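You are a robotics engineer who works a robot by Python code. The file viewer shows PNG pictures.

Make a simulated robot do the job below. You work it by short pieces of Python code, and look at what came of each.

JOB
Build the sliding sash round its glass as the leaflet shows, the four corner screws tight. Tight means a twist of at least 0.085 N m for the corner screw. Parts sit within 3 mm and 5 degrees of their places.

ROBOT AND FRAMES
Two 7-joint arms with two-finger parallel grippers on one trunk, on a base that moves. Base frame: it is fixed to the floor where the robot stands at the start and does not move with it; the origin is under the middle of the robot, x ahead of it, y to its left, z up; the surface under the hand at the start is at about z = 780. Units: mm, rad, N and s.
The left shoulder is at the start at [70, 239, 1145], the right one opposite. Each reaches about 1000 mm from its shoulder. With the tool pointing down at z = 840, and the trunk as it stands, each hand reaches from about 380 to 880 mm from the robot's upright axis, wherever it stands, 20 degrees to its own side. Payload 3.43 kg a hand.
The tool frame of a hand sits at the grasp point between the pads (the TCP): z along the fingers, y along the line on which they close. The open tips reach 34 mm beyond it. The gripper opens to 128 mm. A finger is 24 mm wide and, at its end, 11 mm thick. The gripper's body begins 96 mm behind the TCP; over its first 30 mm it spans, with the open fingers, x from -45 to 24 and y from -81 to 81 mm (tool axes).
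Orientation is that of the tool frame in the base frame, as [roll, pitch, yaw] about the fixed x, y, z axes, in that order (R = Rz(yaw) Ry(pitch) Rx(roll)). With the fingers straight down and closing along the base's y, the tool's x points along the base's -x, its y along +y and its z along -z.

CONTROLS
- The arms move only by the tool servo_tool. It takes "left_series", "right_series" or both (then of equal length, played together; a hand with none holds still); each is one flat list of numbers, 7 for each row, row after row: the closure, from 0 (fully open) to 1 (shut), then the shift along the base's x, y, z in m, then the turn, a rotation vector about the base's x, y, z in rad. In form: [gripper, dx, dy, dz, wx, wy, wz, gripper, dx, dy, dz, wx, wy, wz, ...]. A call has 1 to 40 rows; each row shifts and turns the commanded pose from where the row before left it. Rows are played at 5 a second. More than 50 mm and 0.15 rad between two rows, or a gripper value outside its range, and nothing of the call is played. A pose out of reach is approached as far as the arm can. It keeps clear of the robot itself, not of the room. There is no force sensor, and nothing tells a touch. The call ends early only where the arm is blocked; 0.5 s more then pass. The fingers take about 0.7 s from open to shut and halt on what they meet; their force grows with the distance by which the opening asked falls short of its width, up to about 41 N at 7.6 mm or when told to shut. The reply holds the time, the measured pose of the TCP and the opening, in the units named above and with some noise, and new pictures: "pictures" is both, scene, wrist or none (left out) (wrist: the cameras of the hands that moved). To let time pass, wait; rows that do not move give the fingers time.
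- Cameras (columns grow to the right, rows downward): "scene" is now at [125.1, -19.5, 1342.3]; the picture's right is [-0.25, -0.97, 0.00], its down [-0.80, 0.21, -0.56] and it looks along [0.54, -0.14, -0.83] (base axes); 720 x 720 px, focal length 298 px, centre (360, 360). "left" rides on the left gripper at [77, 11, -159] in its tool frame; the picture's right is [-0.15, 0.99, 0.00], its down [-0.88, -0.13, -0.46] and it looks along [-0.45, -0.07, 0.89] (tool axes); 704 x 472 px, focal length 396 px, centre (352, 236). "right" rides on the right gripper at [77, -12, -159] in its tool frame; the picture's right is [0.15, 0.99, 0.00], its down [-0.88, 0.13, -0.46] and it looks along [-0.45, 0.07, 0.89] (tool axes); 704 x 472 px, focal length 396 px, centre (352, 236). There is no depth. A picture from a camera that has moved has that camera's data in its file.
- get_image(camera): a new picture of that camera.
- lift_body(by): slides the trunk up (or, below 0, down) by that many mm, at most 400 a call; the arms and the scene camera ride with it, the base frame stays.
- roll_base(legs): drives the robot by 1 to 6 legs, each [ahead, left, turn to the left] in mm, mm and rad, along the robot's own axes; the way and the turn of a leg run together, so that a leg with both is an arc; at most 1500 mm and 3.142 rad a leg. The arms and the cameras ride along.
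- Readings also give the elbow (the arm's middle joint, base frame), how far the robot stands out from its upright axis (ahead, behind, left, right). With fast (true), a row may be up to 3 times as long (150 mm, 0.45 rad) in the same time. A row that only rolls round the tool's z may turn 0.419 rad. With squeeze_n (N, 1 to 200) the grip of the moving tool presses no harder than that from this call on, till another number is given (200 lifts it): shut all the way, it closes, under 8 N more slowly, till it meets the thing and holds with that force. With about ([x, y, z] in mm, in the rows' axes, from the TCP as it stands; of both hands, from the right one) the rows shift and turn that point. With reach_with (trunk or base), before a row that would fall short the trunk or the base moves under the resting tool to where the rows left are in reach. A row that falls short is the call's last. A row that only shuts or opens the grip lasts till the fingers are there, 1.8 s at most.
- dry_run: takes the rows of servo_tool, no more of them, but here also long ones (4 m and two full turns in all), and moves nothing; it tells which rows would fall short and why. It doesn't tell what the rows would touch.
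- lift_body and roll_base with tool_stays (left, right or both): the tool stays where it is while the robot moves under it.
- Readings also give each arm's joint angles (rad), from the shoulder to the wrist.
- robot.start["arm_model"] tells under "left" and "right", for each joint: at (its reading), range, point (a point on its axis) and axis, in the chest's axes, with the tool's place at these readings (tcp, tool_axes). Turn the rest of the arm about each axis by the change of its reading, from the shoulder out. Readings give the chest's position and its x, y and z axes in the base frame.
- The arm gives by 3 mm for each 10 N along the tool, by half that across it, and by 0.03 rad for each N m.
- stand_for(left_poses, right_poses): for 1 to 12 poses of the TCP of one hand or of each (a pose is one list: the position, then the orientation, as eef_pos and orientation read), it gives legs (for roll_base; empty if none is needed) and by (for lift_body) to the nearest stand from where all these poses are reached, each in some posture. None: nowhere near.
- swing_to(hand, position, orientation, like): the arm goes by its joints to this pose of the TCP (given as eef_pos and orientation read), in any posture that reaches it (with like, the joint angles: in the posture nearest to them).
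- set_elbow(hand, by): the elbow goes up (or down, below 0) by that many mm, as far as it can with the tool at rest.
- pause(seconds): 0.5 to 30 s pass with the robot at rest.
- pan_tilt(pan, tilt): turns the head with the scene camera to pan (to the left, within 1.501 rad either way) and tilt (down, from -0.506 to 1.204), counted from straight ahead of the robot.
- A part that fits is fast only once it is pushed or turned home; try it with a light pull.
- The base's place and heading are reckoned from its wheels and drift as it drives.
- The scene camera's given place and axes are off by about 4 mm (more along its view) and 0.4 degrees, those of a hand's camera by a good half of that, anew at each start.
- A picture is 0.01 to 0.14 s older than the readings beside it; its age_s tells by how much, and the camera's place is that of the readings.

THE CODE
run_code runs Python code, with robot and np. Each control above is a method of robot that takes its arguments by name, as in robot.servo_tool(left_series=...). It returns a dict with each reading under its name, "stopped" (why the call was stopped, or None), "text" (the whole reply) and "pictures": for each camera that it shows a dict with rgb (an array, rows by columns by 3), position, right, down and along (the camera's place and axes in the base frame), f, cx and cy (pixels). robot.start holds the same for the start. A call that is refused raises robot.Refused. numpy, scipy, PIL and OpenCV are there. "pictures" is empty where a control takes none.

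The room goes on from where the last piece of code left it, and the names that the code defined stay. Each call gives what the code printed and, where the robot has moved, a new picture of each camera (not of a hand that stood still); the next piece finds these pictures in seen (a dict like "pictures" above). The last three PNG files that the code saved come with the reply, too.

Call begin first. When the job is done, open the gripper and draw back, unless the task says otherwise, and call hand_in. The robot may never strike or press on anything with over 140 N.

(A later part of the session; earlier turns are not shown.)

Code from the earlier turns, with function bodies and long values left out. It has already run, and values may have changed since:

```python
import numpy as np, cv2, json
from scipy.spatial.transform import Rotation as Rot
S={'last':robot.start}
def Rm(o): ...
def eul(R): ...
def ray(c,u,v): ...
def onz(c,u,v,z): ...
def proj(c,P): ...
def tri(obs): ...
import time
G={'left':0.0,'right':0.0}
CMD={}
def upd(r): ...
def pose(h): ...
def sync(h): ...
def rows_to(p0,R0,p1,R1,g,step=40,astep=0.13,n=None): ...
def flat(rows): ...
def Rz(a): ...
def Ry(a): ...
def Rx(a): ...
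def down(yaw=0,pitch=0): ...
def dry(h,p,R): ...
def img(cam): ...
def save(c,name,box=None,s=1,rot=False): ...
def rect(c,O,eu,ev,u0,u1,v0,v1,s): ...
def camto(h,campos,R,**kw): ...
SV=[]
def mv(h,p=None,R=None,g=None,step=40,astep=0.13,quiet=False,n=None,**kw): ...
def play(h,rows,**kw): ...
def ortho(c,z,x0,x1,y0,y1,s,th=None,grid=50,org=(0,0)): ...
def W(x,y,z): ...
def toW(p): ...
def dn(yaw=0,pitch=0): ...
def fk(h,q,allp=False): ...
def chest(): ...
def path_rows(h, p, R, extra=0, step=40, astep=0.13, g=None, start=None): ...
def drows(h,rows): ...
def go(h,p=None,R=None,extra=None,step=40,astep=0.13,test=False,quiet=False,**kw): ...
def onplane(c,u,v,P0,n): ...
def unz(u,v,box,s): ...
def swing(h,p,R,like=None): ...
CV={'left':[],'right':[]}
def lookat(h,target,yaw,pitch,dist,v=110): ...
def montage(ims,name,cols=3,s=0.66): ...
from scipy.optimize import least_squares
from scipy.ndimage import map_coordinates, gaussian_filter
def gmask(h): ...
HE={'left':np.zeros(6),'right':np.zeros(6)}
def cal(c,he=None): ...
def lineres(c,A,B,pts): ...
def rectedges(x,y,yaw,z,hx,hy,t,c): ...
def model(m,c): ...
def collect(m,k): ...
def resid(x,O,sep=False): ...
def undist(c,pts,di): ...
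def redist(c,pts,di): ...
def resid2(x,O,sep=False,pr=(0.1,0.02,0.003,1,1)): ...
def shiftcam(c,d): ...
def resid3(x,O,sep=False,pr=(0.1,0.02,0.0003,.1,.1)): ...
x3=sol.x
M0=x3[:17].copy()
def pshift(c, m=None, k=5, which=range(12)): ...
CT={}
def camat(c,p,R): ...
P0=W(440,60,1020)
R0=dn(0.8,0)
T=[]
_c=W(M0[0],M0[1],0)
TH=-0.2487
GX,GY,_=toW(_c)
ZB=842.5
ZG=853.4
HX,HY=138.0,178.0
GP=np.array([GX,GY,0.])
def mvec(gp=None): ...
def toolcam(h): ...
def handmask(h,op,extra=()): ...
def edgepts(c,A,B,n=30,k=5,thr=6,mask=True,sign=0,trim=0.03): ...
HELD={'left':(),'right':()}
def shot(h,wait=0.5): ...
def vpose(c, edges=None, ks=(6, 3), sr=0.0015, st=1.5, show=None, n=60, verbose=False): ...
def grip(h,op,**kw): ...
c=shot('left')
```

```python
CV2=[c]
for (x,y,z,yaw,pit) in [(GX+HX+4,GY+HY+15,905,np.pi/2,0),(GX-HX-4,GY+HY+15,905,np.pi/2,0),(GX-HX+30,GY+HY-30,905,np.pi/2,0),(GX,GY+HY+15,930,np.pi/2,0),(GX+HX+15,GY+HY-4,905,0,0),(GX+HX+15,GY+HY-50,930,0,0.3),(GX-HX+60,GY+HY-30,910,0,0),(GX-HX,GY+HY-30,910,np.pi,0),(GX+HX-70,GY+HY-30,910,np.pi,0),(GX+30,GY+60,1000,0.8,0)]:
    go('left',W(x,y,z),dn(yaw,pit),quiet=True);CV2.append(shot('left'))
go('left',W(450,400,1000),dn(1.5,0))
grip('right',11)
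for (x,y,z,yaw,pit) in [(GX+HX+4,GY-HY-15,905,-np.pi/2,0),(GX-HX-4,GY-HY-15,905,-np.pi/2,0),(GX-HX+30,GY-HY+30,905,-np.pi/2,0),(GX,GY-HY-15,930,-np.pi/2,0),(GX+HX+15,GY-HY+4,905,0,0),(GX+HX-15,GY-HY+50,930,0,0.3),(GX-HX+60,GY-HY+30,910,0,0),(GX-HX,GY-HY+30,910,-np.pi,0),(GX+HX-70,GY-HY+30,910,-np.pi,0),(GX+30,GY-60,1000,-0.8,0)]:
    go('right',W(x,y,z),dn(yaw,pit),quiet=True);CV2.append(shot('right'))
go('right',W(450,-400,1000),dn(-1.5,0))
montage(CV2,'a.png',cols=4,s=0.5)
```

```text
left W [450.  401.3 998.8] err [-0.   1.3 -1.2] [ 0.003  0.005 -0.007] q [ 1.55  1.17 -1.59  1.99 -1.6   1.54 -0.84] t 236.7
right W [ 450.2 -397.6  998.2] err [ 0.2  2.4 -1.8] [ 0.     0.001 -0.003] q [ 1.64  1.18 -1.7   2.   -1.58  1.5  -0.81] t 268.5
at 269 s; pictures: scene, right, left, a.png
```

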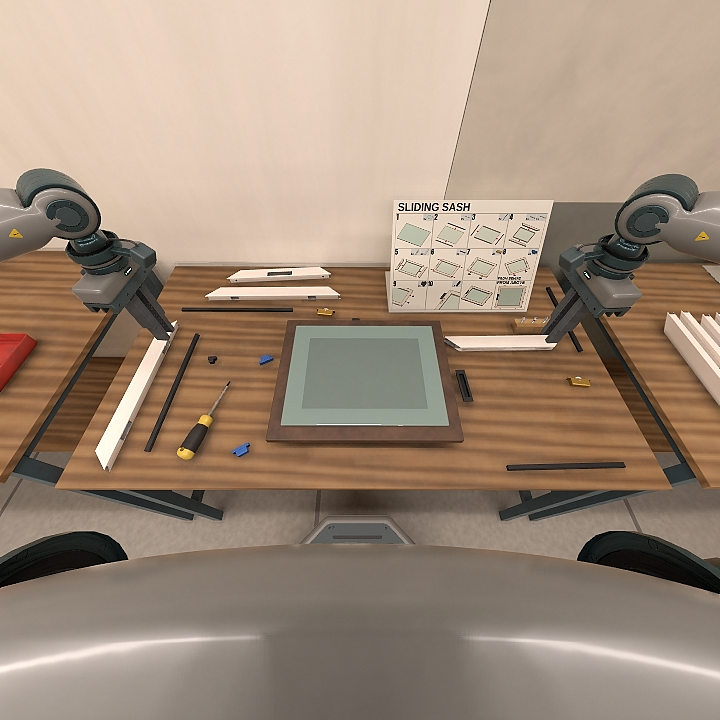

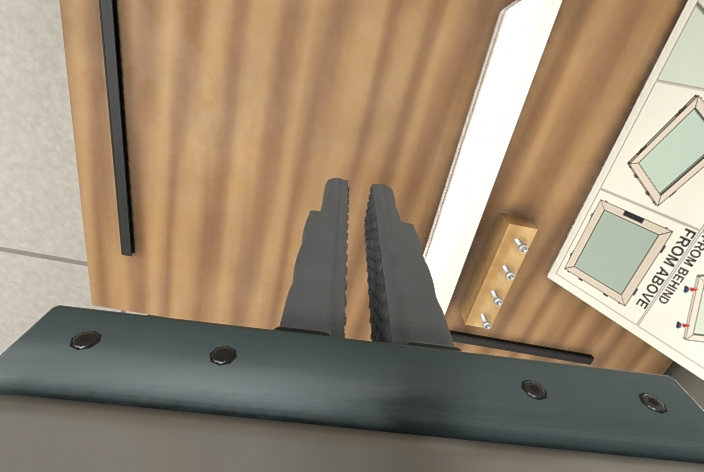

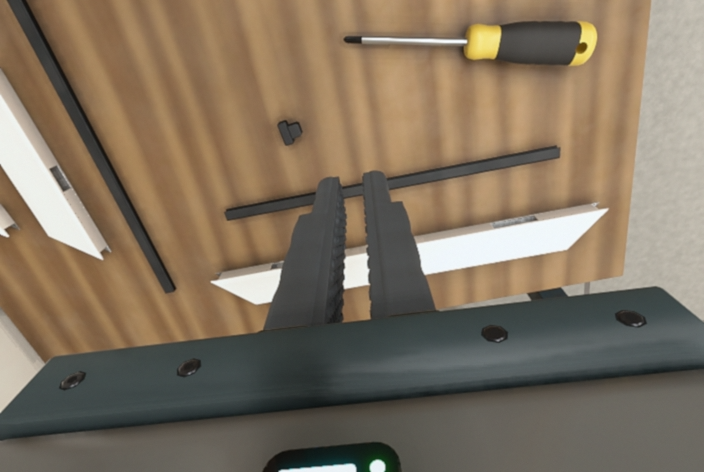

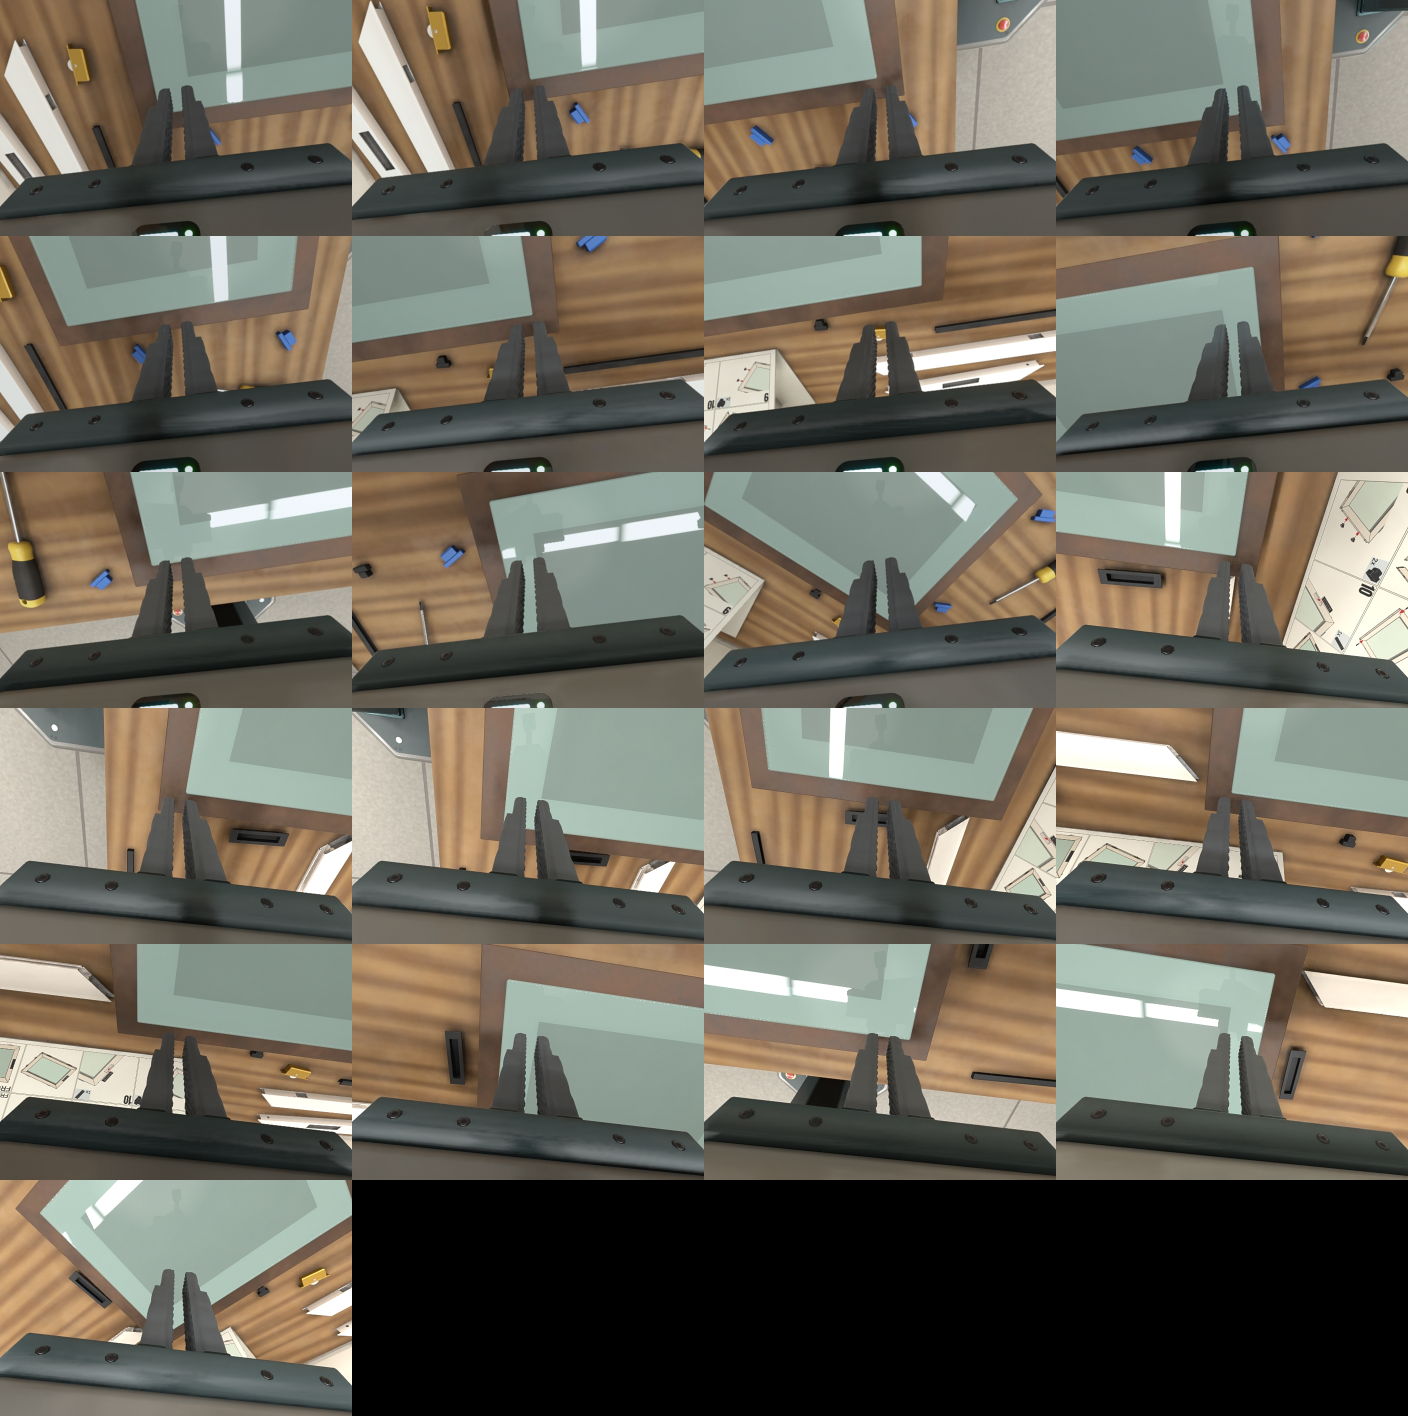

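```python
ALL=[]
for c in CV['left']+CV['right']:
    d=dict(c);d['mask']=handmask(c['hand'],128);d['sm']=gaussian_filter(c['rgb'].astype(np.float32),(0.7,0.7,0));ALL.append(d)
ALL+=CV2
CT0={h:CT[h] for h in CT}
def rv(w): return cv2.Rodrigues(np.array(w,float))[0]
def vcam(c,he,d):
    p,R=c['tcp'];RW=Rz(TH);R=rv(RW@d[3:])@R;p=p+RW@d[:3];t,Q=CT0[c['hand']];B=R@Q@rv(he[3:])
    e=dict(c);e['position']=p+R@(t+he[:3]);e['right'],e['down'],e['along']=B.T;return e
def model2(g,c):
    gx,gy,yaw,gz,hx,hy,gt,pz,phx,phy,bz,bhx,bhy=g[:13]
    E=rectedges(gx,gy,yaw,gz,hx,hy,gt,c)
    E+=[e if not e[2] else None for e in rectedges(gx,gy,yaw,pz,phx,phy,0,c)]
    E+=[e if not e[2] else None for e in rectedges(gx,gy,yaw,bz,bhx,bhy,0,c)]
    return E
def vres(c,ob,g,he,d):
    cc=vcam(c,he,d);E=model2(g,cc)
    return np.concatenate([lineres(cc,E[ei][0],E[ei][1],p)+g[13+ei//4] if E[ei] is not None else np.zeros(len(p)) for ei,p in ob])
g=np.array([GX,GY,0,ZG,HX,HY,3.6,ZG-3.6,98.75,138.7,ZB,167.14,207.04,0,0,0]);he={'left':np.zeros(6),'right':np.zeros(6)};D=np.zeros((len(ALL),6))
ng=16;N=ng+12+6*len(ALL);t0=time.time()
for it in range(7):
    if it in (0,2,4):
        OB=[]
        for c,d in zip(ALL,D):
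            cc=vcam(c,he[c['hand']],d);ob=[]
            for ei,e in enumerate(model2(g,cc)):
                if e is None: continue
                pts=edgepts(cc,e[0],e[1],n=40,k=[7,0,4,0,3][it],thr=4)
                if len(pts)>2: ob.append((ei,pts))
            OB.append(ob)
    H=np.zeros((N,N));b=np.zeros(N);allr=[]
    for vi,(c,ob) in enumerate(zip(ALL,OB)):
        h=c['hand'];z=np.r_[g,he[h],D[vi]];f=lambda z:vres(c,ob,z[:ng],z[ng:ng+6],z[ng+6:]);r=f(z);allr.append(r)
        J=np.stack([(f(z+1e-5*np.eye(len(z))[j])-r)/1e-5 for j in range(len(z))],1)
        w=1/(1+(r/(0.5 if it>1 else 2))**2)/0.5**2
        idx=np.r_[np.arange(ng),ng+(0 if h=='left' else 6)+np.arange(6),ng+12+6*vi+np.arange(6)]
        H[np.ix_(idx,idx)]+=J.T@(J*w[:,None]);b[idx]+=J.T@(w*r)
    xx=np.r_[g,he['left'],he['right'],D.ravel()];x0=np.r_[g[:13],np.zeros(N-13)]
    sg=np.r_[np.ones(13)*10,[.3]*3,[3,3,3,.01,.01,.01]*2,[.8,.8,.8,.0015,.0015,.0015]*len(ALL)]
    H+=np.diag(1/sg**2);b+=(xx-x0)/sg**2;xx-=np.linalg.solve(H,b)
    g=xx[:ng];he={'left':xx[ng:ng+6],'right':xx[ng+6:ng+12]};D=xx[ng+12:].reshape(-1,6)
print(time.time()-t0,g,np.sqrt(np.diag(np.linalg.inv(H)))[:28],he,np.median(abs(np.concatenate(allr))),sep='\n')
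print((D*[1,1,1,1e3,1e3,1e3]).round(1));print(D.std(0))
```

```text
21.21444272994995
[438.5769 -14.3664   0.0057 850.5735 138.5483 178.5291   3.7457 847.2456  98.9511 138.8784 839.4592 167.7733 207.7226   0.0673  -0.0083  -0.0387]
[0.1442 0.1406 0.0008 0.8731 0.159  0.1805 0.8534 0.8734 0.121  0.1427 0.8794 0.196  0.216  0.146  0.1297 0.1606 0.284  0.2472 0.8697 0.0008 0.0007 0.0008
 0.2704 0.2391 0.8681 0.0007 0.0006 0.0008]
{'left': array([-0.2643, -1.1872,  0.5748,  0.0008,  0.0046, -0.0047]), 'right': array([-2.5192, -1.9249,  1.7933,  0.0053,  0.0061, -0.0039])}
0.06888913941434997
[[ 1.2 -0.2  0.4 -0.8 -0.2 -1. ]
 [ 0.1 -0.3  0.1 -0.4 -0.3  0.5]
 [-0.5 -0.2  1.1  0.5  0.  -0.6]
 [-0.1  0.5  0.7 -0.7  0.2 -1.3]
 [-0.4 -0.1 -0.4  0.5  0.6  0.2]
 [-0.6 -1.2 -0.5 -1.2  0.9  0.2]
 [ 0.3 -1.1 -1.3 -0.3 -0.5  0.2]
 [ 0.2 -0.8 -0.5 -1.   0.3  1.3]
 [-0.5  0.6  0.2 -0.5 -0.3 -0.1]
 [ 0.5  0.5  0.9  0.9  0.4  0.2]
 [-0.3  0.6  0.6  0.2  0.2  0.1]
 [-0.1 -0.1 -0.4  0.3  1.   0. ]
 [ 0.3  0.5  0.1  0.6 -0.3 -1.1]
 [ 0.1  0.6 -0.5  0.3  0.1 -1.1]
 [ 0.3 -0.6 -0.3 -0.9 -0.6 -0.9]
 [ 0.5 -0.8 -0.1 -0.3 -0.3  1.2]
 [ 0.1 -0.8 -0.2 -0.   1.8  1.9]
 [ 0.3  0.5 -1.1 -0.8 -0.8  0.5]
 [ 0.7  0.   1.1 -0.9 -0.5  1. ]
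 [ 1.1  0.5 -0.4 -1.1 -0.9  0.7]
 [-0.1 -0.   0.2  0.5 -0.6  1.4]
 [ 1.7 -0.8 -0.3  0.2 -0.7  0.7]
 [-0.5  1.2 -0.7  0.1  0.  -0.6]
 [ 0.1  0.2  0.  -0.3  0.1  0.2]
 [-0.7 -0.2  0.9 -0.  -0.6  0.4]
 [-0.5  0.7 -0.4  0.7 -0.2 -1.3]
 [ 0.1 -1.4 -0.5 -0.2 -0.  -1. ]
 [-0.7  0.2 -0.3  0.1  0.1  0.2]
 [ 0.7 -0.5  0.3  0.9 -0.7 -1.3]
 [ 0.3  0.9  1.   0.6 -0.2  0.1]
 [ 0.3 -0.2  0.4 -0.5 -0.7  0.4]
 [-0.7  0.1 -0.5  0.1  0.6  0.4]
 [-0.9 -0.1 -0.3  0.  -0.4 -2.1]
 [ 0.6 -0.4 -0.7 -0.6  0.5 -0. ]
 [-0.4  0.1  0.9 -0.3 -0.9 -0.1]
 [-1.1 -0.1  0.4 -0.8 -0.3  0.1]
 [-0.7  0.5  0.2 -0.   0.1  0.3]
 [-0.4  0.9 -0.6  0.1  0.2  0.4]
 [-0.1  0.8  0.4  0.7  0.2 -0.5]]
[0.5979 0.6269 0.5972 0.0006 0.0006 0.0008]
at 269 s; pictures: none, as the robot has not moved
```

```python
for h in CT: CT[h]=(CT0[h][0]+he[h][:3],CT0[h][1]@rv(he[h][3:]))
_c=W(g[0],g[1],0);TH=TH+g[2];GX,GY,_=toW(_c);GEO=g.copy();print(TH,GX,GY,CT)
ZG,HX,HY=g[3],g[4],g[5];ZB=g[10];GP=np.array([GX,GY,0.])
def jig(c,glass=True,pad=True,board=True):
    E=rectedges(GP[0],GP[1],GP[2],ZG,HX,HY,GEO[6],c) if glass else [None]*4
    E+=[e if (not e[2] and pad) else None for e in rectedges(GX,GY,0,ZG-GEO[3]+GEO[7],GEO[8],GEO[9],0,c)]
    E+=[e if (not e[2] and board) else None for e in rectedges(GX,GY,0,ZB,GEO[11],GEO[12],0,c)]
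    return E
def vpose(c,edges=None,ks=(5,3),sr=0.001,st=0.8,show=None,n=60,verbose=False):
    ef=jig if edges is None else edges
    d=np.zeros(6)
    for k in ks:
        c2=shiftcam(c,d);ob=[]
        for ei,e in enumerate(ef(c2)):
            if e is None: continue
            pts=edgepts(c2,e[0],e[1],n=n,k=k,thr=4)
            if len(pts)>2: ob.append((e,pts,ei))
        if not ob: break
        def f(d):
            cc=shiftcam(c,d);return np.concatenate([lineres(cc,e[0],e[1],p) for e,p,_ in ob])
        sg=np.array([st]*3+[sr]*3)
        for it in range(6):
            r=f(d);J=np.stack([(f(d+1e-5*np.eye(6)[j])-r)/1e-5 for j in range(6)],1)
            w=1/(1+(r/(0.4 if it>1 else 1.5))**2)/0.4**2;Hh=J.T@(J*w[:,None])+np.diag(1/sg**2)
            d=d-np.linalg.solve(Hh,J.T@(w*r)+d/sg**2)
    c2=shiftcam(c,d);p,R=c['tcp'];c2['tcp']=(p+W(*d[:3]),rv(W(*d[3:]))@R);c2['d']=d
    c2['res']=[(ei,len(p),round(float(np.median(lineres(c2,e[0],e[1],p))),2)) for e,p,ei in ob]
    if verbose: print('vis tcp',toW(c2['tcp'][0]).round(2),'cmd',toW(c['cmd'][0]).round(1),'d',d[:3].round(2),(d[3:]*1e3).round(1),c2['res'] if verbose>1 else '')
    if show:
        im=cv2.resize(c['rgb'],None,fx=2,fy=2,interpolation=cv2.INTER_CUBIC)
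        for e,p,_ in ob:
            for q in p: cv2.circle(im,(int(q[0]*2),int(q[1]*2)),1,(255,0,0),-1)
        save(im,show)
    return c2
go('left',W(GX-HX+50,GY+HY-45,ZG+34+30),dn(np.pi/2,0))
for dz in (10,6,4,3,2,1,0,-1,-2):
    mv('left',W(GX-HX+50,GY+HY-45,ZG+34+dz),quiet=True);c=vpose(shot('left'),verbose=1)
    if toW(c['tcp'][0])[2]-(ZG+34+dz)>1.5: break
mv('left',W(GX-HX+50,GY+HY-45,ZG+34+10),quiet=True);c=vpose(shot('left'),verbose=2)
```

```text
-0.2429850275183178 438.4876611134509 -16.872590366412 {'left': (array([  75.4753,   11.0004, -161.9458]), array([[-0.149 , -0.8802, -0.4507],
       [ 0.9888, -0.1303, -0.0724],
       [ 0.005 , -0.4564,  0.8898]])), 'right': (array([  77.5578,  -13.7823, -159.7216]), array([[ 0.1467, -0.8812, -0.4495],
       [ 0.9892,  0.1314,  0.0653],
       [ 0.0015, -0.4542,  0.8909]]))}
left W [349.4 115.1 913.9] err [-0.6 -1.5 -0.7] [ 0.003  0.002 -0.007] q [ 1.33  0.6  -1.62  2.3  -1.84  1.57  0.13] t 270.8
vis tcp [349.31 115.16 893.48] cmd [349.9 116.7 894.6] d [-0.15  0.41  1.38] [ 0.8 -0.6  0. ] 
vis tcp [349.18 115.42 889.17] cmd [349.9 116.7 890.6] d [-0.13  0.5   0.47] [ 0.6 -0.4  0.3] 
vis tcp [350.13 115.64 887.33] cmd [349.9 116.7 888.6] d [-0.25 -0.78  0.73] [ 0.6 -0.2 -1.4] 
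vis tcp [350.07 115.92 886.09] cmd [349.9 116.7 887.6] d [ 0.22 -0.17  0.99] [ 0.4 -0.2 -1.4] 
vis tcp [350.   115.69 885.36] cmd [349.9 116.7 886.6] d [ 1.12 -0.16  1.76] [ 1.8  0.2 -1.6] 
vis tcp [349.19 115.88 885.12] cmd [349.9 116.7 885.6] d [-0.61 -1.63 -0.28] [2.4 0.4 0.1] 
vis tcp [349.5  115.69 885.74] cmd [349.9 116.7 884.6] d [-0.3  -1.82  0.34] [ 1.4 -0.6  0. ] 
vis tcp [349.3  115.88 885.2 ] cmd [349.9 116.7 883.6] d [-0.5  -1.64 -0.2 ] [ 2.3  0.7 -0.1] 
vis tcp [349.39 115.77 892.97] cmd [349.9 116.7 894.6] d [-0.14  0.07  0.77] [ 0.6 -0.9 -0.4] [(2, 36, 0.06), (3, 14, -0.69), (5, 8, 0.0), (6, 47, 0.01), (10, 33, -0.14), (11, 22, 0.02)]
at 280 s; pictures: scene, left
```

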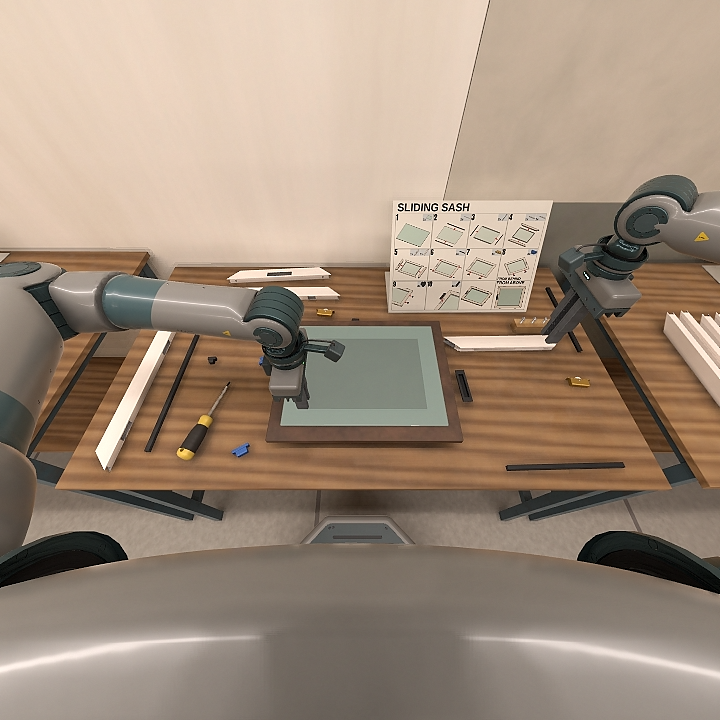

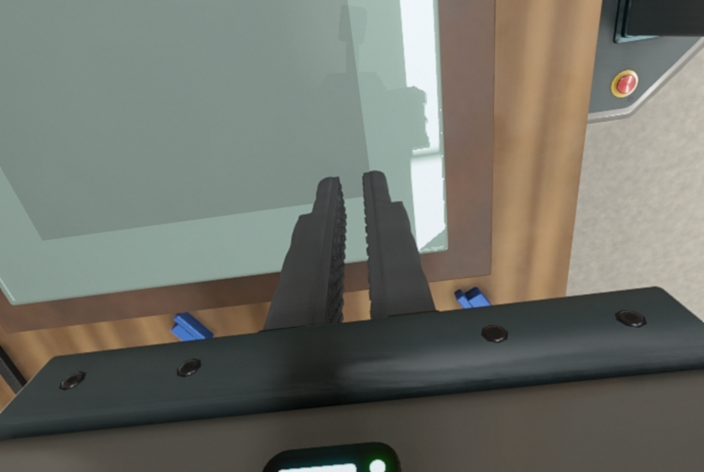

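```python
TIP={'left':34.7,'right':34.7};ZT=779.5
def prism(poly,z0,z1,pose_,c,mode='sil'):
    x,y,yaw=pose_[:3];C=[W(*(np.array([x,y,0])+Rz(yaw)@[a,b,0])) for a,b in poly];E=[]
    for i in range(len(C)):
        A,B=C[i].copy(),C[(i+1)%len(C)].copy();facing=(np.array(c['position'])-A)@np.cross(B-A,[0,0,1])>0
        A[2]=B[2]=z0 if (facing and mode=='sil') else z1
        E.append((A,B,facing))
    return E
def box(hx,hy): return [(-hx,-hy),(hx,-hy),(hx,hy),(-hx,hy)]
def fitobj(cs,ef,x0,sg,ks=(8,4,3),n=30,show=None,thr=5,trim=0.06,verbose=True):
    x=np.array(x0,float);x0=x.copy();sg=np.array(sg,float)
    for k in ks:
        ob=[]
        for ci,c in enumerate(cs):
            for ei,e in enumerate(ef(x,c)):
                if e is None: continue
                sgn=e[3] if len(e)>3 else 0
                pts=edgepts(c,e[0],e[1],n=n,k=k,thr=thr,trim=trim,sign=sgn)
                if len(pts)>1: ob.append((ci,ei,pts))
        def f(x):
            Es=[ef(x,c) for c in cs]
            return np.concatenate([lineres(cs[ci],Es[ci][ei][0],Es[ci][ei][1],p) if Es[ci][ei] is not None else np.zeros(len(p)) for ci,ei,p in ob])
        for it in range(6):
            r=f(x);J=np.stack([(f(x+1e-5*np.eye(len(x))[j])-r)/1e-5 for j in range(len(x))],1)
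            w=1/(1+(r/(0.7 if it>1 else 3))**2)/0.7**2;Hh=J.T@(J*w[:,None])+np.diag(1/sg**2)
            x=x-np.linalg.solve(Hh,J.T@(w*r)+(x-x0)/sg**2)
    if verbose: print('fit',x.round(4),'+-',np.sqrt(np.diag(np.linalg.inv(Hh))).round(3),'res',np.median(abs(r)).round(2),[(a,b,len(p)) for a,b,p in ob])
    if show:
        ims=[]
        for ci,c in enumerate(cs):
            im=cv2.resize(c['rgb'][:360],None,fx=2,fy=2,interpolation=cv2.INTER_CUBIC)
            for e in ef(x,c):
                if e is not None: drawseg(im,c,e[0],e[1],2)
            for a,b,p in ob:
                if a==ci:
                    for q in p: cv2.circle(im,(int(q[0]*2),int(q[1]*2)),1,(255,0,0),-1)
            ims.append(im)
        save(np.vstack(ims),show)
    return x
def drawseg(im,c,A,B,s,col=(0,255,0),off=(0,0)):
    P=np.array(A)+np.linspace(0,1,20)[:,None]*(np.array(B)-A);P=P[(P-c['position'])@c['along']>20]
    if len(P)>1: cv2.polylines(im,[np.clip((((proj(c,P)-off)*s-0.5)*16),-1e6,1e6).astype(np.int32)],False,col,1,cv2.LINE_AA,4)
go('left',W(450,250,960),dn(np.pi/2,0),quiet=True)
grip('left',40)
go('left',W(660,300,900),dn(np.pi/2,0),quiet=True);c1=shot('left')
go('left',W(690,545,880),dn(np.pi/2,0),quiet=True);c2=shot('left')
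gB=fitobj([c1,c2],lambda x,c:prism(box(x[3],x[4]),ZT,ZT+8,x,c),[698,373,0,5.2,169],[10,10,.05,.5,5],ks=(12,6,3),show='a.png')
q=proj(c1,W(gB[0],gB[1]-169,783)).astype(int);save((255*(c1['rgb']/255.)**0.5).astype(np.uint8),'b.png',box=(q[0]-40,max(0,q[1]-30),q[0]+40,q[1]+40),s=8)
```

```text
fit [698.5719 367.8239   0.0101   5.9216 167.7046] +- [0.122 4.472 0.001 0.105 4.472] res 0.17 [(0, 1, 11), (0, 3, 15), (1, 1, 6), (1, 2, 30), (1, 3, 6)]
at 287 s; pictures: scene, left, a.png, b.png
```

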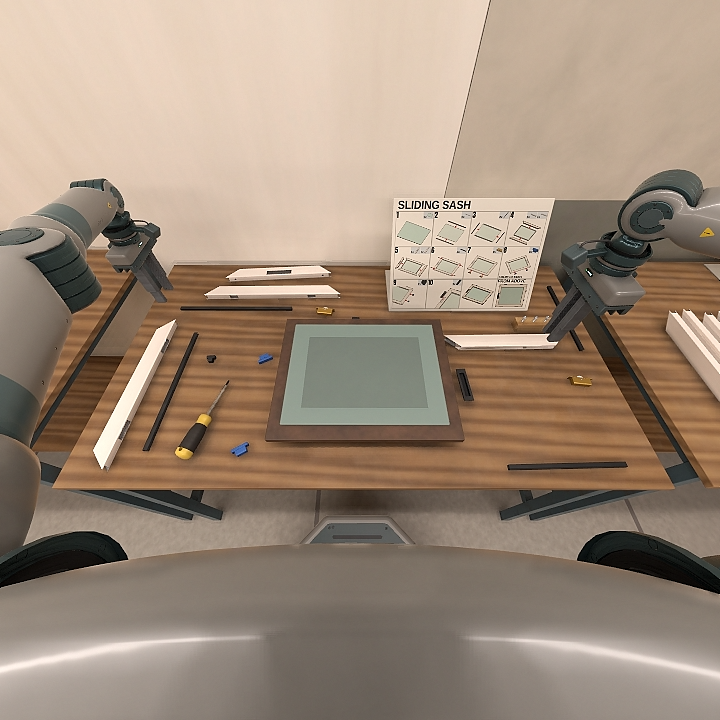

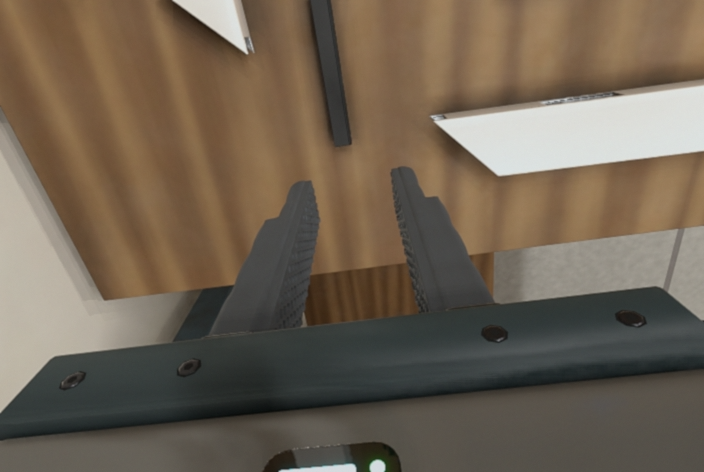

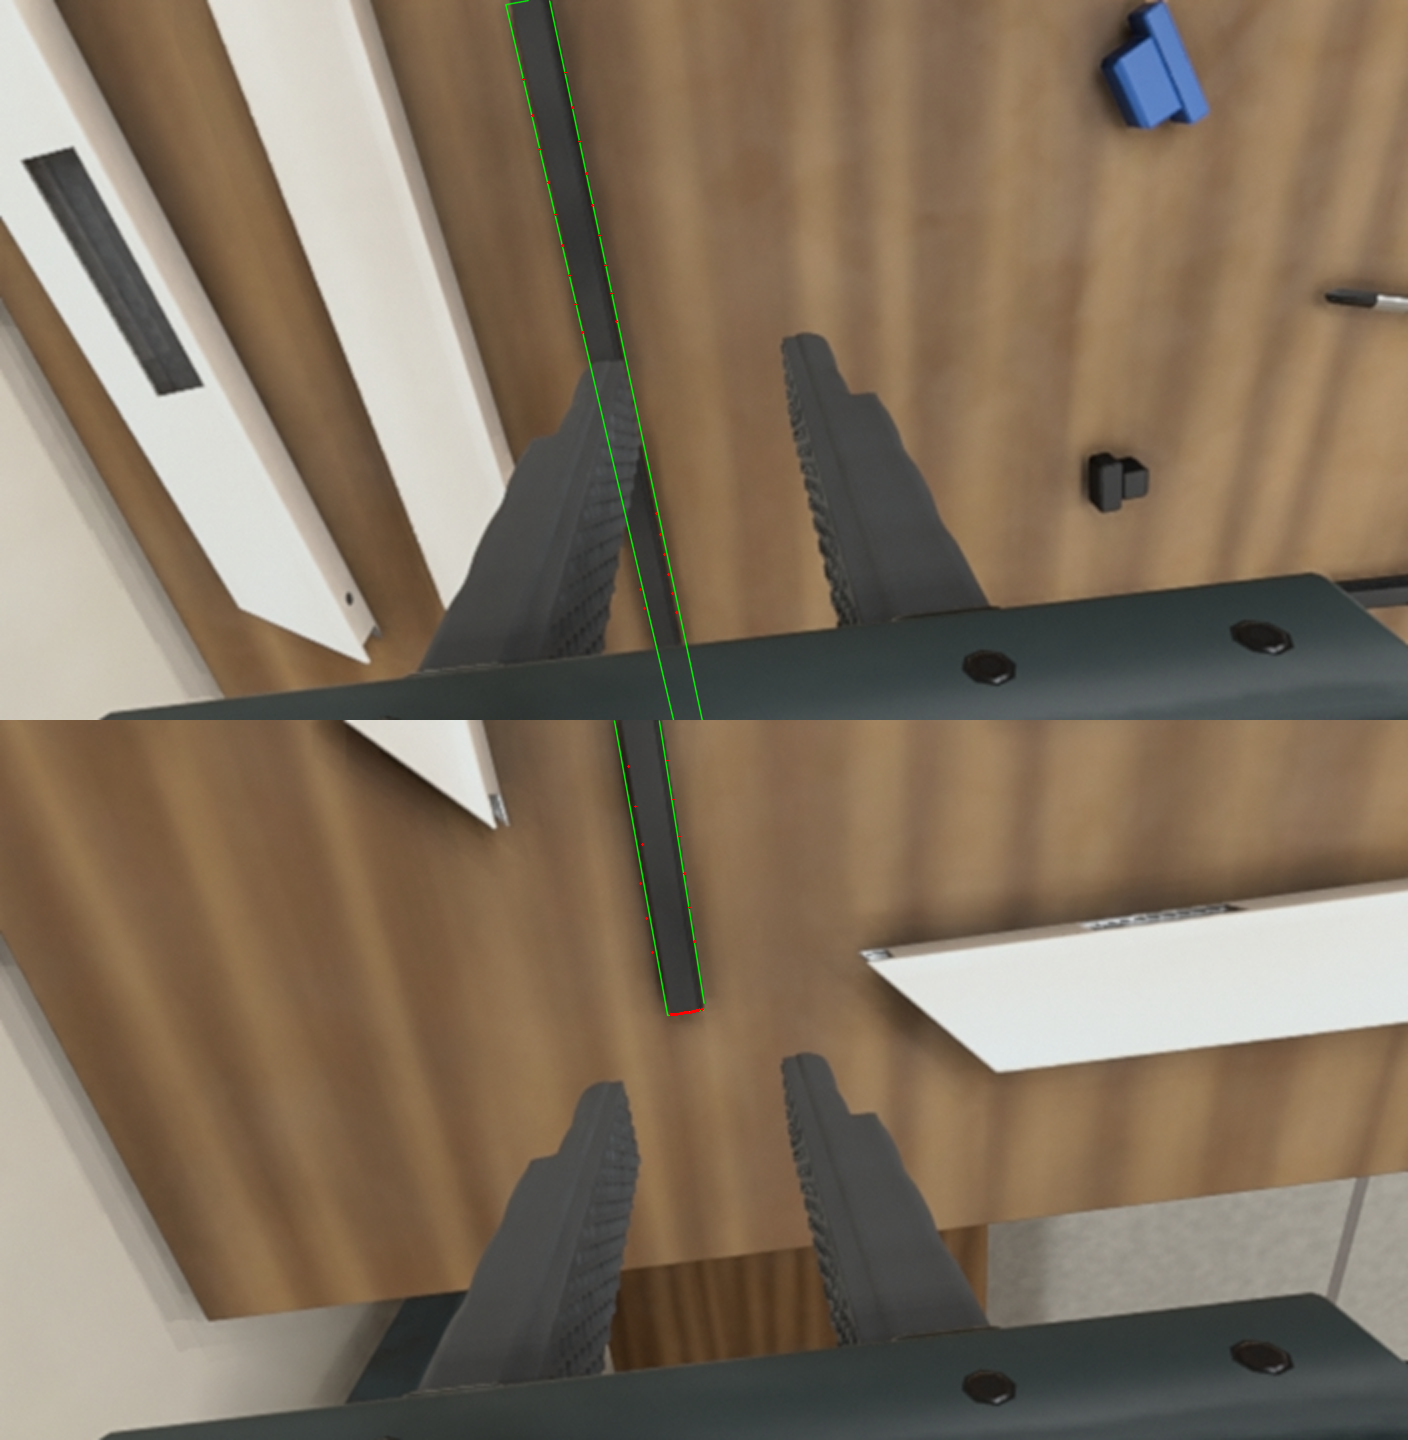

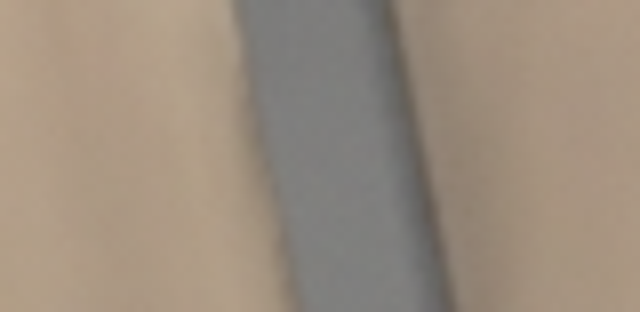

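```python
def zoom(c,P,r=30,s=8,gam=0.5):
    q=proj(c,P) if len(P)==3 else np.array(P);im=cv2.getRectSubPix(c['rgb'],(2*r,2*r),(float(q[0])-0.5,float(q[1])-0.5))
    im=(255*(im/255.)**gam).astype(np.uint8);return cv2.resize(im,None,fx=s,fy=s,interpolation=cv2.INTER_CUBIC)
ims=[zoom(CV2[0],W(697,203,783),20,10),zoom(CV2[1],W(697,203,783),20,10),zoom(CV2[12],W(215,-290,783),20,10),zoom(SV[1],(690,285) if False else (12,285),20,10),zoom(SV[0],(182,160),20,10),zoom(CV2[14],W(215,-290,783),20,10)]
montage(ims,'a.png',s=1)
```

```text
at 287 s; pictures: a.png
```

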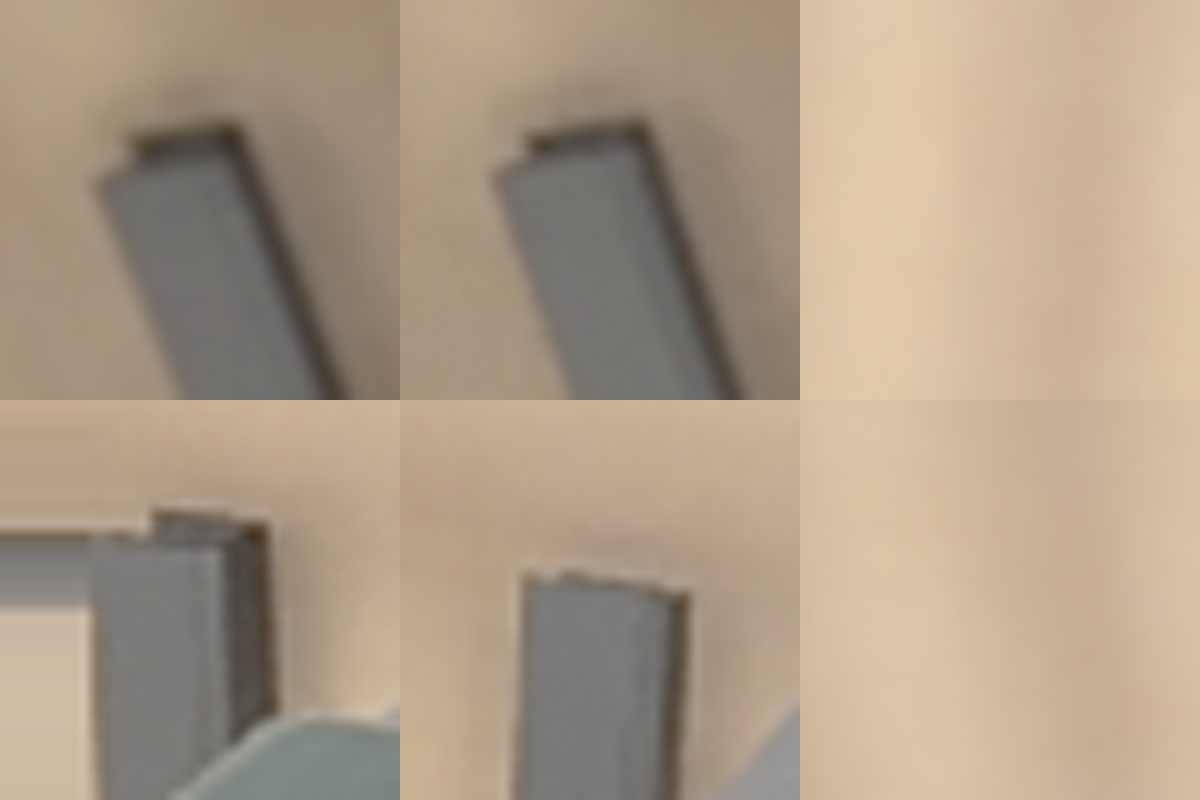

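```python
def relmove(c1,c2,z):
    g1,g2=[cv2.cvtColor(c['rgb'],cv2.COLOR_RGB2GRAY) for c in (c1,c2)]
    m=cv2.erode(c1['mask']&c2['mask'],np.ones((25,25),np.uint8))
    p=cv2.goodFeaturesToTrack(g1,150,0.004,12,mask=m)
    q,st,_=cv2.calcOpticalFlowPyrLK(g1,g2,p,None,winSize=(21,21),maxLevel=2);p=p[st[:,0]==1,0]+.5;q=q[st[:,0]==1,0]+.5
    P=np.array([onz(c1,u,v,z) for u,v in p])
    s=least_squares(lambda d:np.r_[(proj(shiftcam(c1,d),P)-q).ravel(),d[3:]/0.003*0.3],np.zeros(6),loss='soft_l1',f_scale=0.2,x_scale=[1,1,1,.003,.003,.003])
    return s.x
grip('left',28)
pB=np.array([gB[0]-0.0101*164,531.5]);RB=dn(np.pi/2+0.0101)
go('left',W(*pB,ZT+34.7+12),RB);c0=shot('left')
for dz in (5,3,2,1,0,-1,-2,-3):
    mv('left',W(*pB,ZT+34.7+dz),quiet=True);c=shot('left');d=relmove(c0,c,ZT+8);print(dz,toW(c['tcp'][0]).round(1),d[:3].round(2));c0=c
    if dz<3 and d[2]>-0.15: break
```

```text
extra 0 left hand would fall short: row 1, 2 (row 1: the arm is stretched; short by 19.0 mm and 0.0 rad; the last pose is in reach with the trunk moved by -50.0 mm; with reach_with the robot looks for a place from which the rows are in reach)
extra 1 left hand would fall short: row 5, 6, 7, 8, 9, 10, 11, 12, 13, 14, 15, 16, 17, 18, 19, 20, 21, 22, 23, 24, 25 (row 5: joint 7 at its end (1 is at the shoulder); short by 2.0 mm and 0.07 rad; the last pose is in reach with the trunk moved by -50.0 mm; with reach_with the robot looks for a place from which the rows are in reach)
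Traceback (most recent call last):
  File "code38", line 12, in <module>
    go('left',W(*pB,ZT+34.7+12),RB);c0=shot('left')
    ~~^^^^^^^^^^^^^^^^^^^^^^^^^^^^^
  File "code15", line 34, in go
    raise RuntimeError('not in reach')
RuntimeError: not in reach
at 288 s; pictures: scene, left
```

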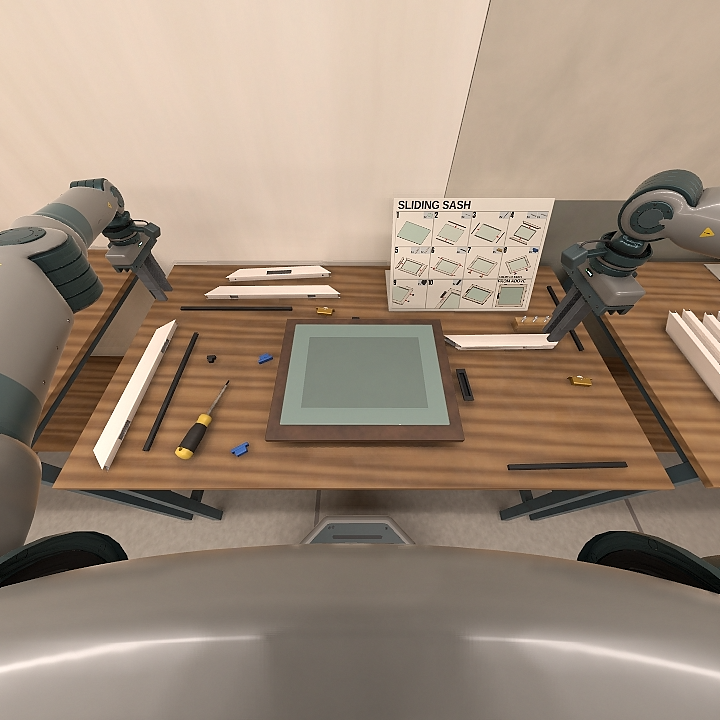

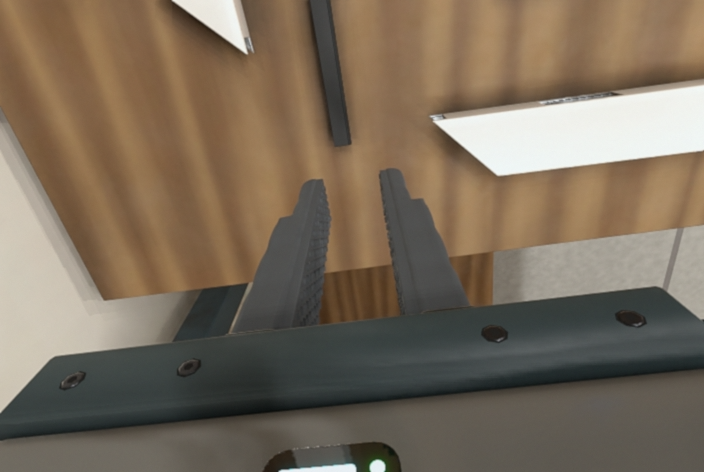

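```python
def lift(by,**kw):
    old={h:CMD[h] for h in CMD};r=upd(robot.lift_body(by=by,**kw));sync('left');sync('right');print('chest',r['chest position']);return r
go('left',W(660,520,1000),quiet=True);go('right',W(450,-400,1050),quiet=True)
lift(-100)
go('left',W(*pB,ZT+34.7+12),RB);c0=shot('left')
for dz in (5,3,2,1,0,-1,-2,-3):
    mv('left',W(*pB,ZT+34.7+dz),quiet=True);c=shot('left');d=relmove(c0,c,ZT+8);print(dz,toW(c['tcp'][0]).round(1),d[:3].round(2));c0=c
    if dz<2 and d[2]>-0.15: break
```

```text
chest [-64.8, 15.9, 1147.2]
left W [696.6 531.1 825.6] err [-0.3 -0.4 -0.6] [-0.002 -0.001 -0.006] q [ 1.44  0.62 -1.53  0.5  -1.59  1.46 -1.69] t 295.0
5 [697.6 531.9 818.5] [-0.74 -1.86 -4.98]
3 [696.7 531.5 817.7] [ 0.3   0.4  -2.48]
2 [697.4 532.  815.5] [-0.02  0.31 -0.64]
1 [694.6 530.9 814.6] [-0.5  -0.51 -1.03]
0 [694.6 530.9 814.6] [-0.01  0.    0.01]
at 301 s; pictures: scene, right, left
```

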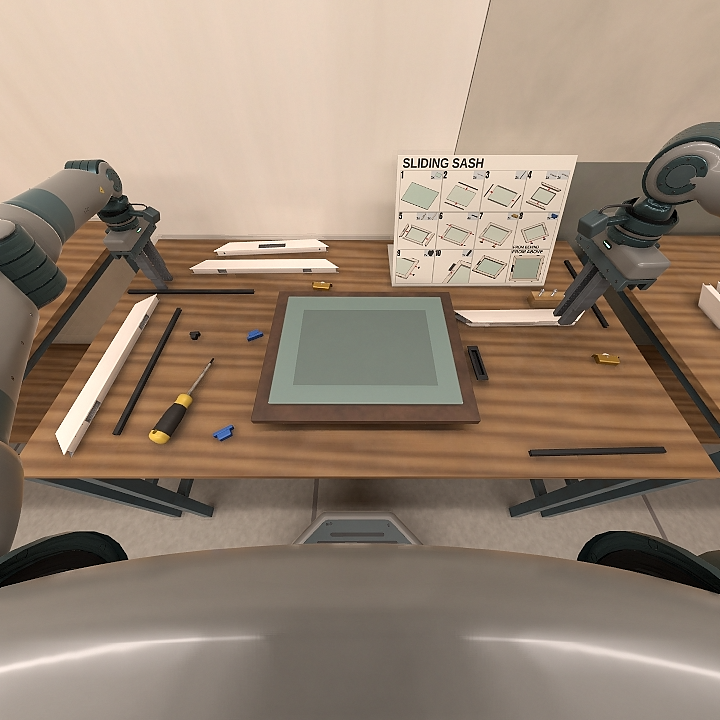

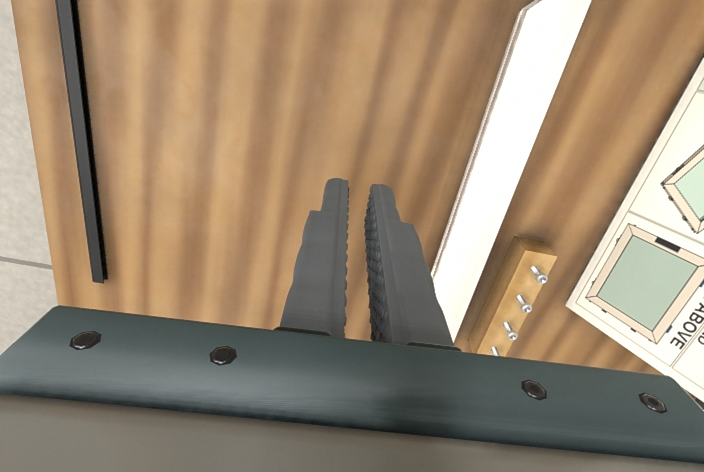

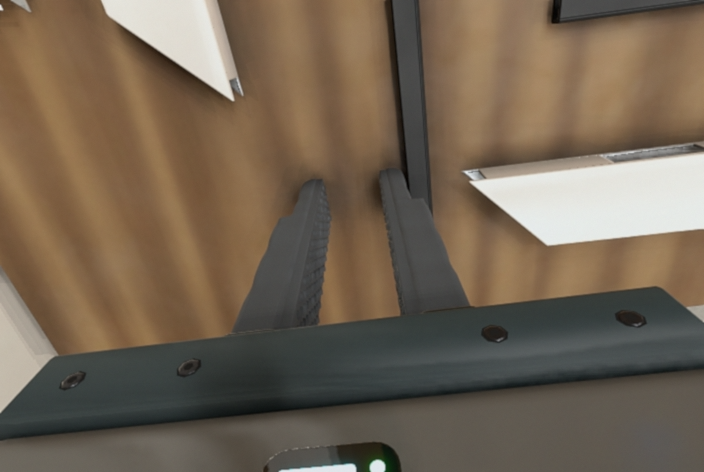

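```python
for nm,cc,pts in [('before',c2,[(248,54,797.5),(432,117,797.5),(498,176,797.5),(342,146,787.5),(320,2,787.5)]),('now',c,[(234,100,797.5),(469,180,797.5),(545,245,797.5),(416,190,787.5),(405,2,787.5),(556,22,787.5)])]:
    print(nm,[toW(onz(cc,u,v,z)).round(1).tolist() for u,v,z in pts])
sc=img('scene');save(ortho(sc,785,500,950,-100,700,1.6),'a.png')
print(S['last']['text'])
```

```text
before [[740.4, 474.2, 797.5], [641.1, 523.4, 797.5], [601.4, 566.3, 797.5], [697.5, 535.2, 787.5], [696.9, 454.9, 787.5]]
now [[739.1, 473.4, 797.5], [639.0, 524.5, 797.5], [600.8, 565.4, 797.5], [663.0, 530.0, 787.5], [661.6, 447.2, 787.5], [599.7, 463.6, 787.5]]
t: 301.1
left_eef_pos: [801.9, 348.2, 814.6]
left_orientation: [-3.14, 0.002, -1.81]
left_opening: 27.6
left_joint angles: [1.426, 0.609, -1.529, 0.49, -1.592, 1.442, -1.689]
left_elbow: [463.4, 357.3, 1097.2]
right_eef_pos: [342.0, -495.2, 947.3]
right_orientation: [-3.141, 0.002, 1.39]
right_opening: 10.6
right_joint angles: [1.772, 1.169, -1.714, 1.998, -1.489, 1.576, -0.812]
right_elbow: [35.2, -652.1, 1180.6]
trunk travel left (down, up): [-628.0, 312.0]
robot x, y, heading: [-70.4, 17.6, -0.242]
stands out: [834.0, 299.0, 576.0, 698.0]
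chest position: [-64.4, 15.6, 1147.1]
chest axes: [[0.9709, -0.2396, -0.0042], [0.2396, 0.9709, 0.0002], [0.004, -0.0012, 1.0]]
head pan, tilt: [0.0, 0.97]
at 301 s; pictures: a.png
```

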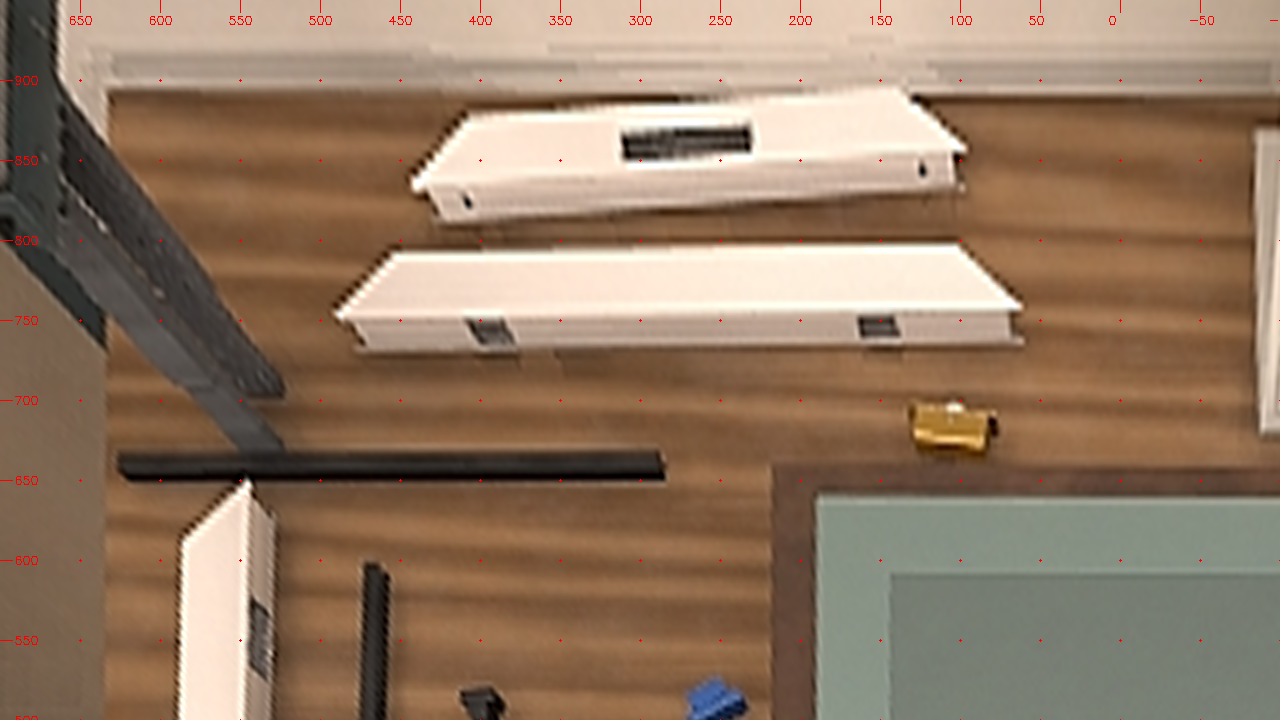

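```python
mv('left',W(*pB,ZT+34.7+50),step=20)
go('left',W(650,420,880),dn(np.pi/2),quiet=True);c1=shot('left')
go('left',W(650,330,880),dn(np.pi/2),quiet=True);c2=shot('left')
gB=fitobj([c1,c2],lambda x,c:prism(box(x[3],x[4]),ZT,ZT+8,x,c),[662,455,0,5.5,169],[10,10,.05,.5,.1],ks=(12,6,3),show='a.png')
```

```text
left at [803.4 345.9 862.5] err [-0.9 -2.3 -1.7] [ 0.001 -0.004 -0.008] open 27.6 t 302.2
fit [665.6734 449.7363  -0.0008   6.5271 169.0005] +- [0.116 0.126 0.001 0.088 0.1  ] res 0.31 [(0, 1, 14), (0, 3, 21), (1, 0, 30), (1, 1, 5), (1, 3, 15)]
at 306 s; pictures: scene, left, a.png
```

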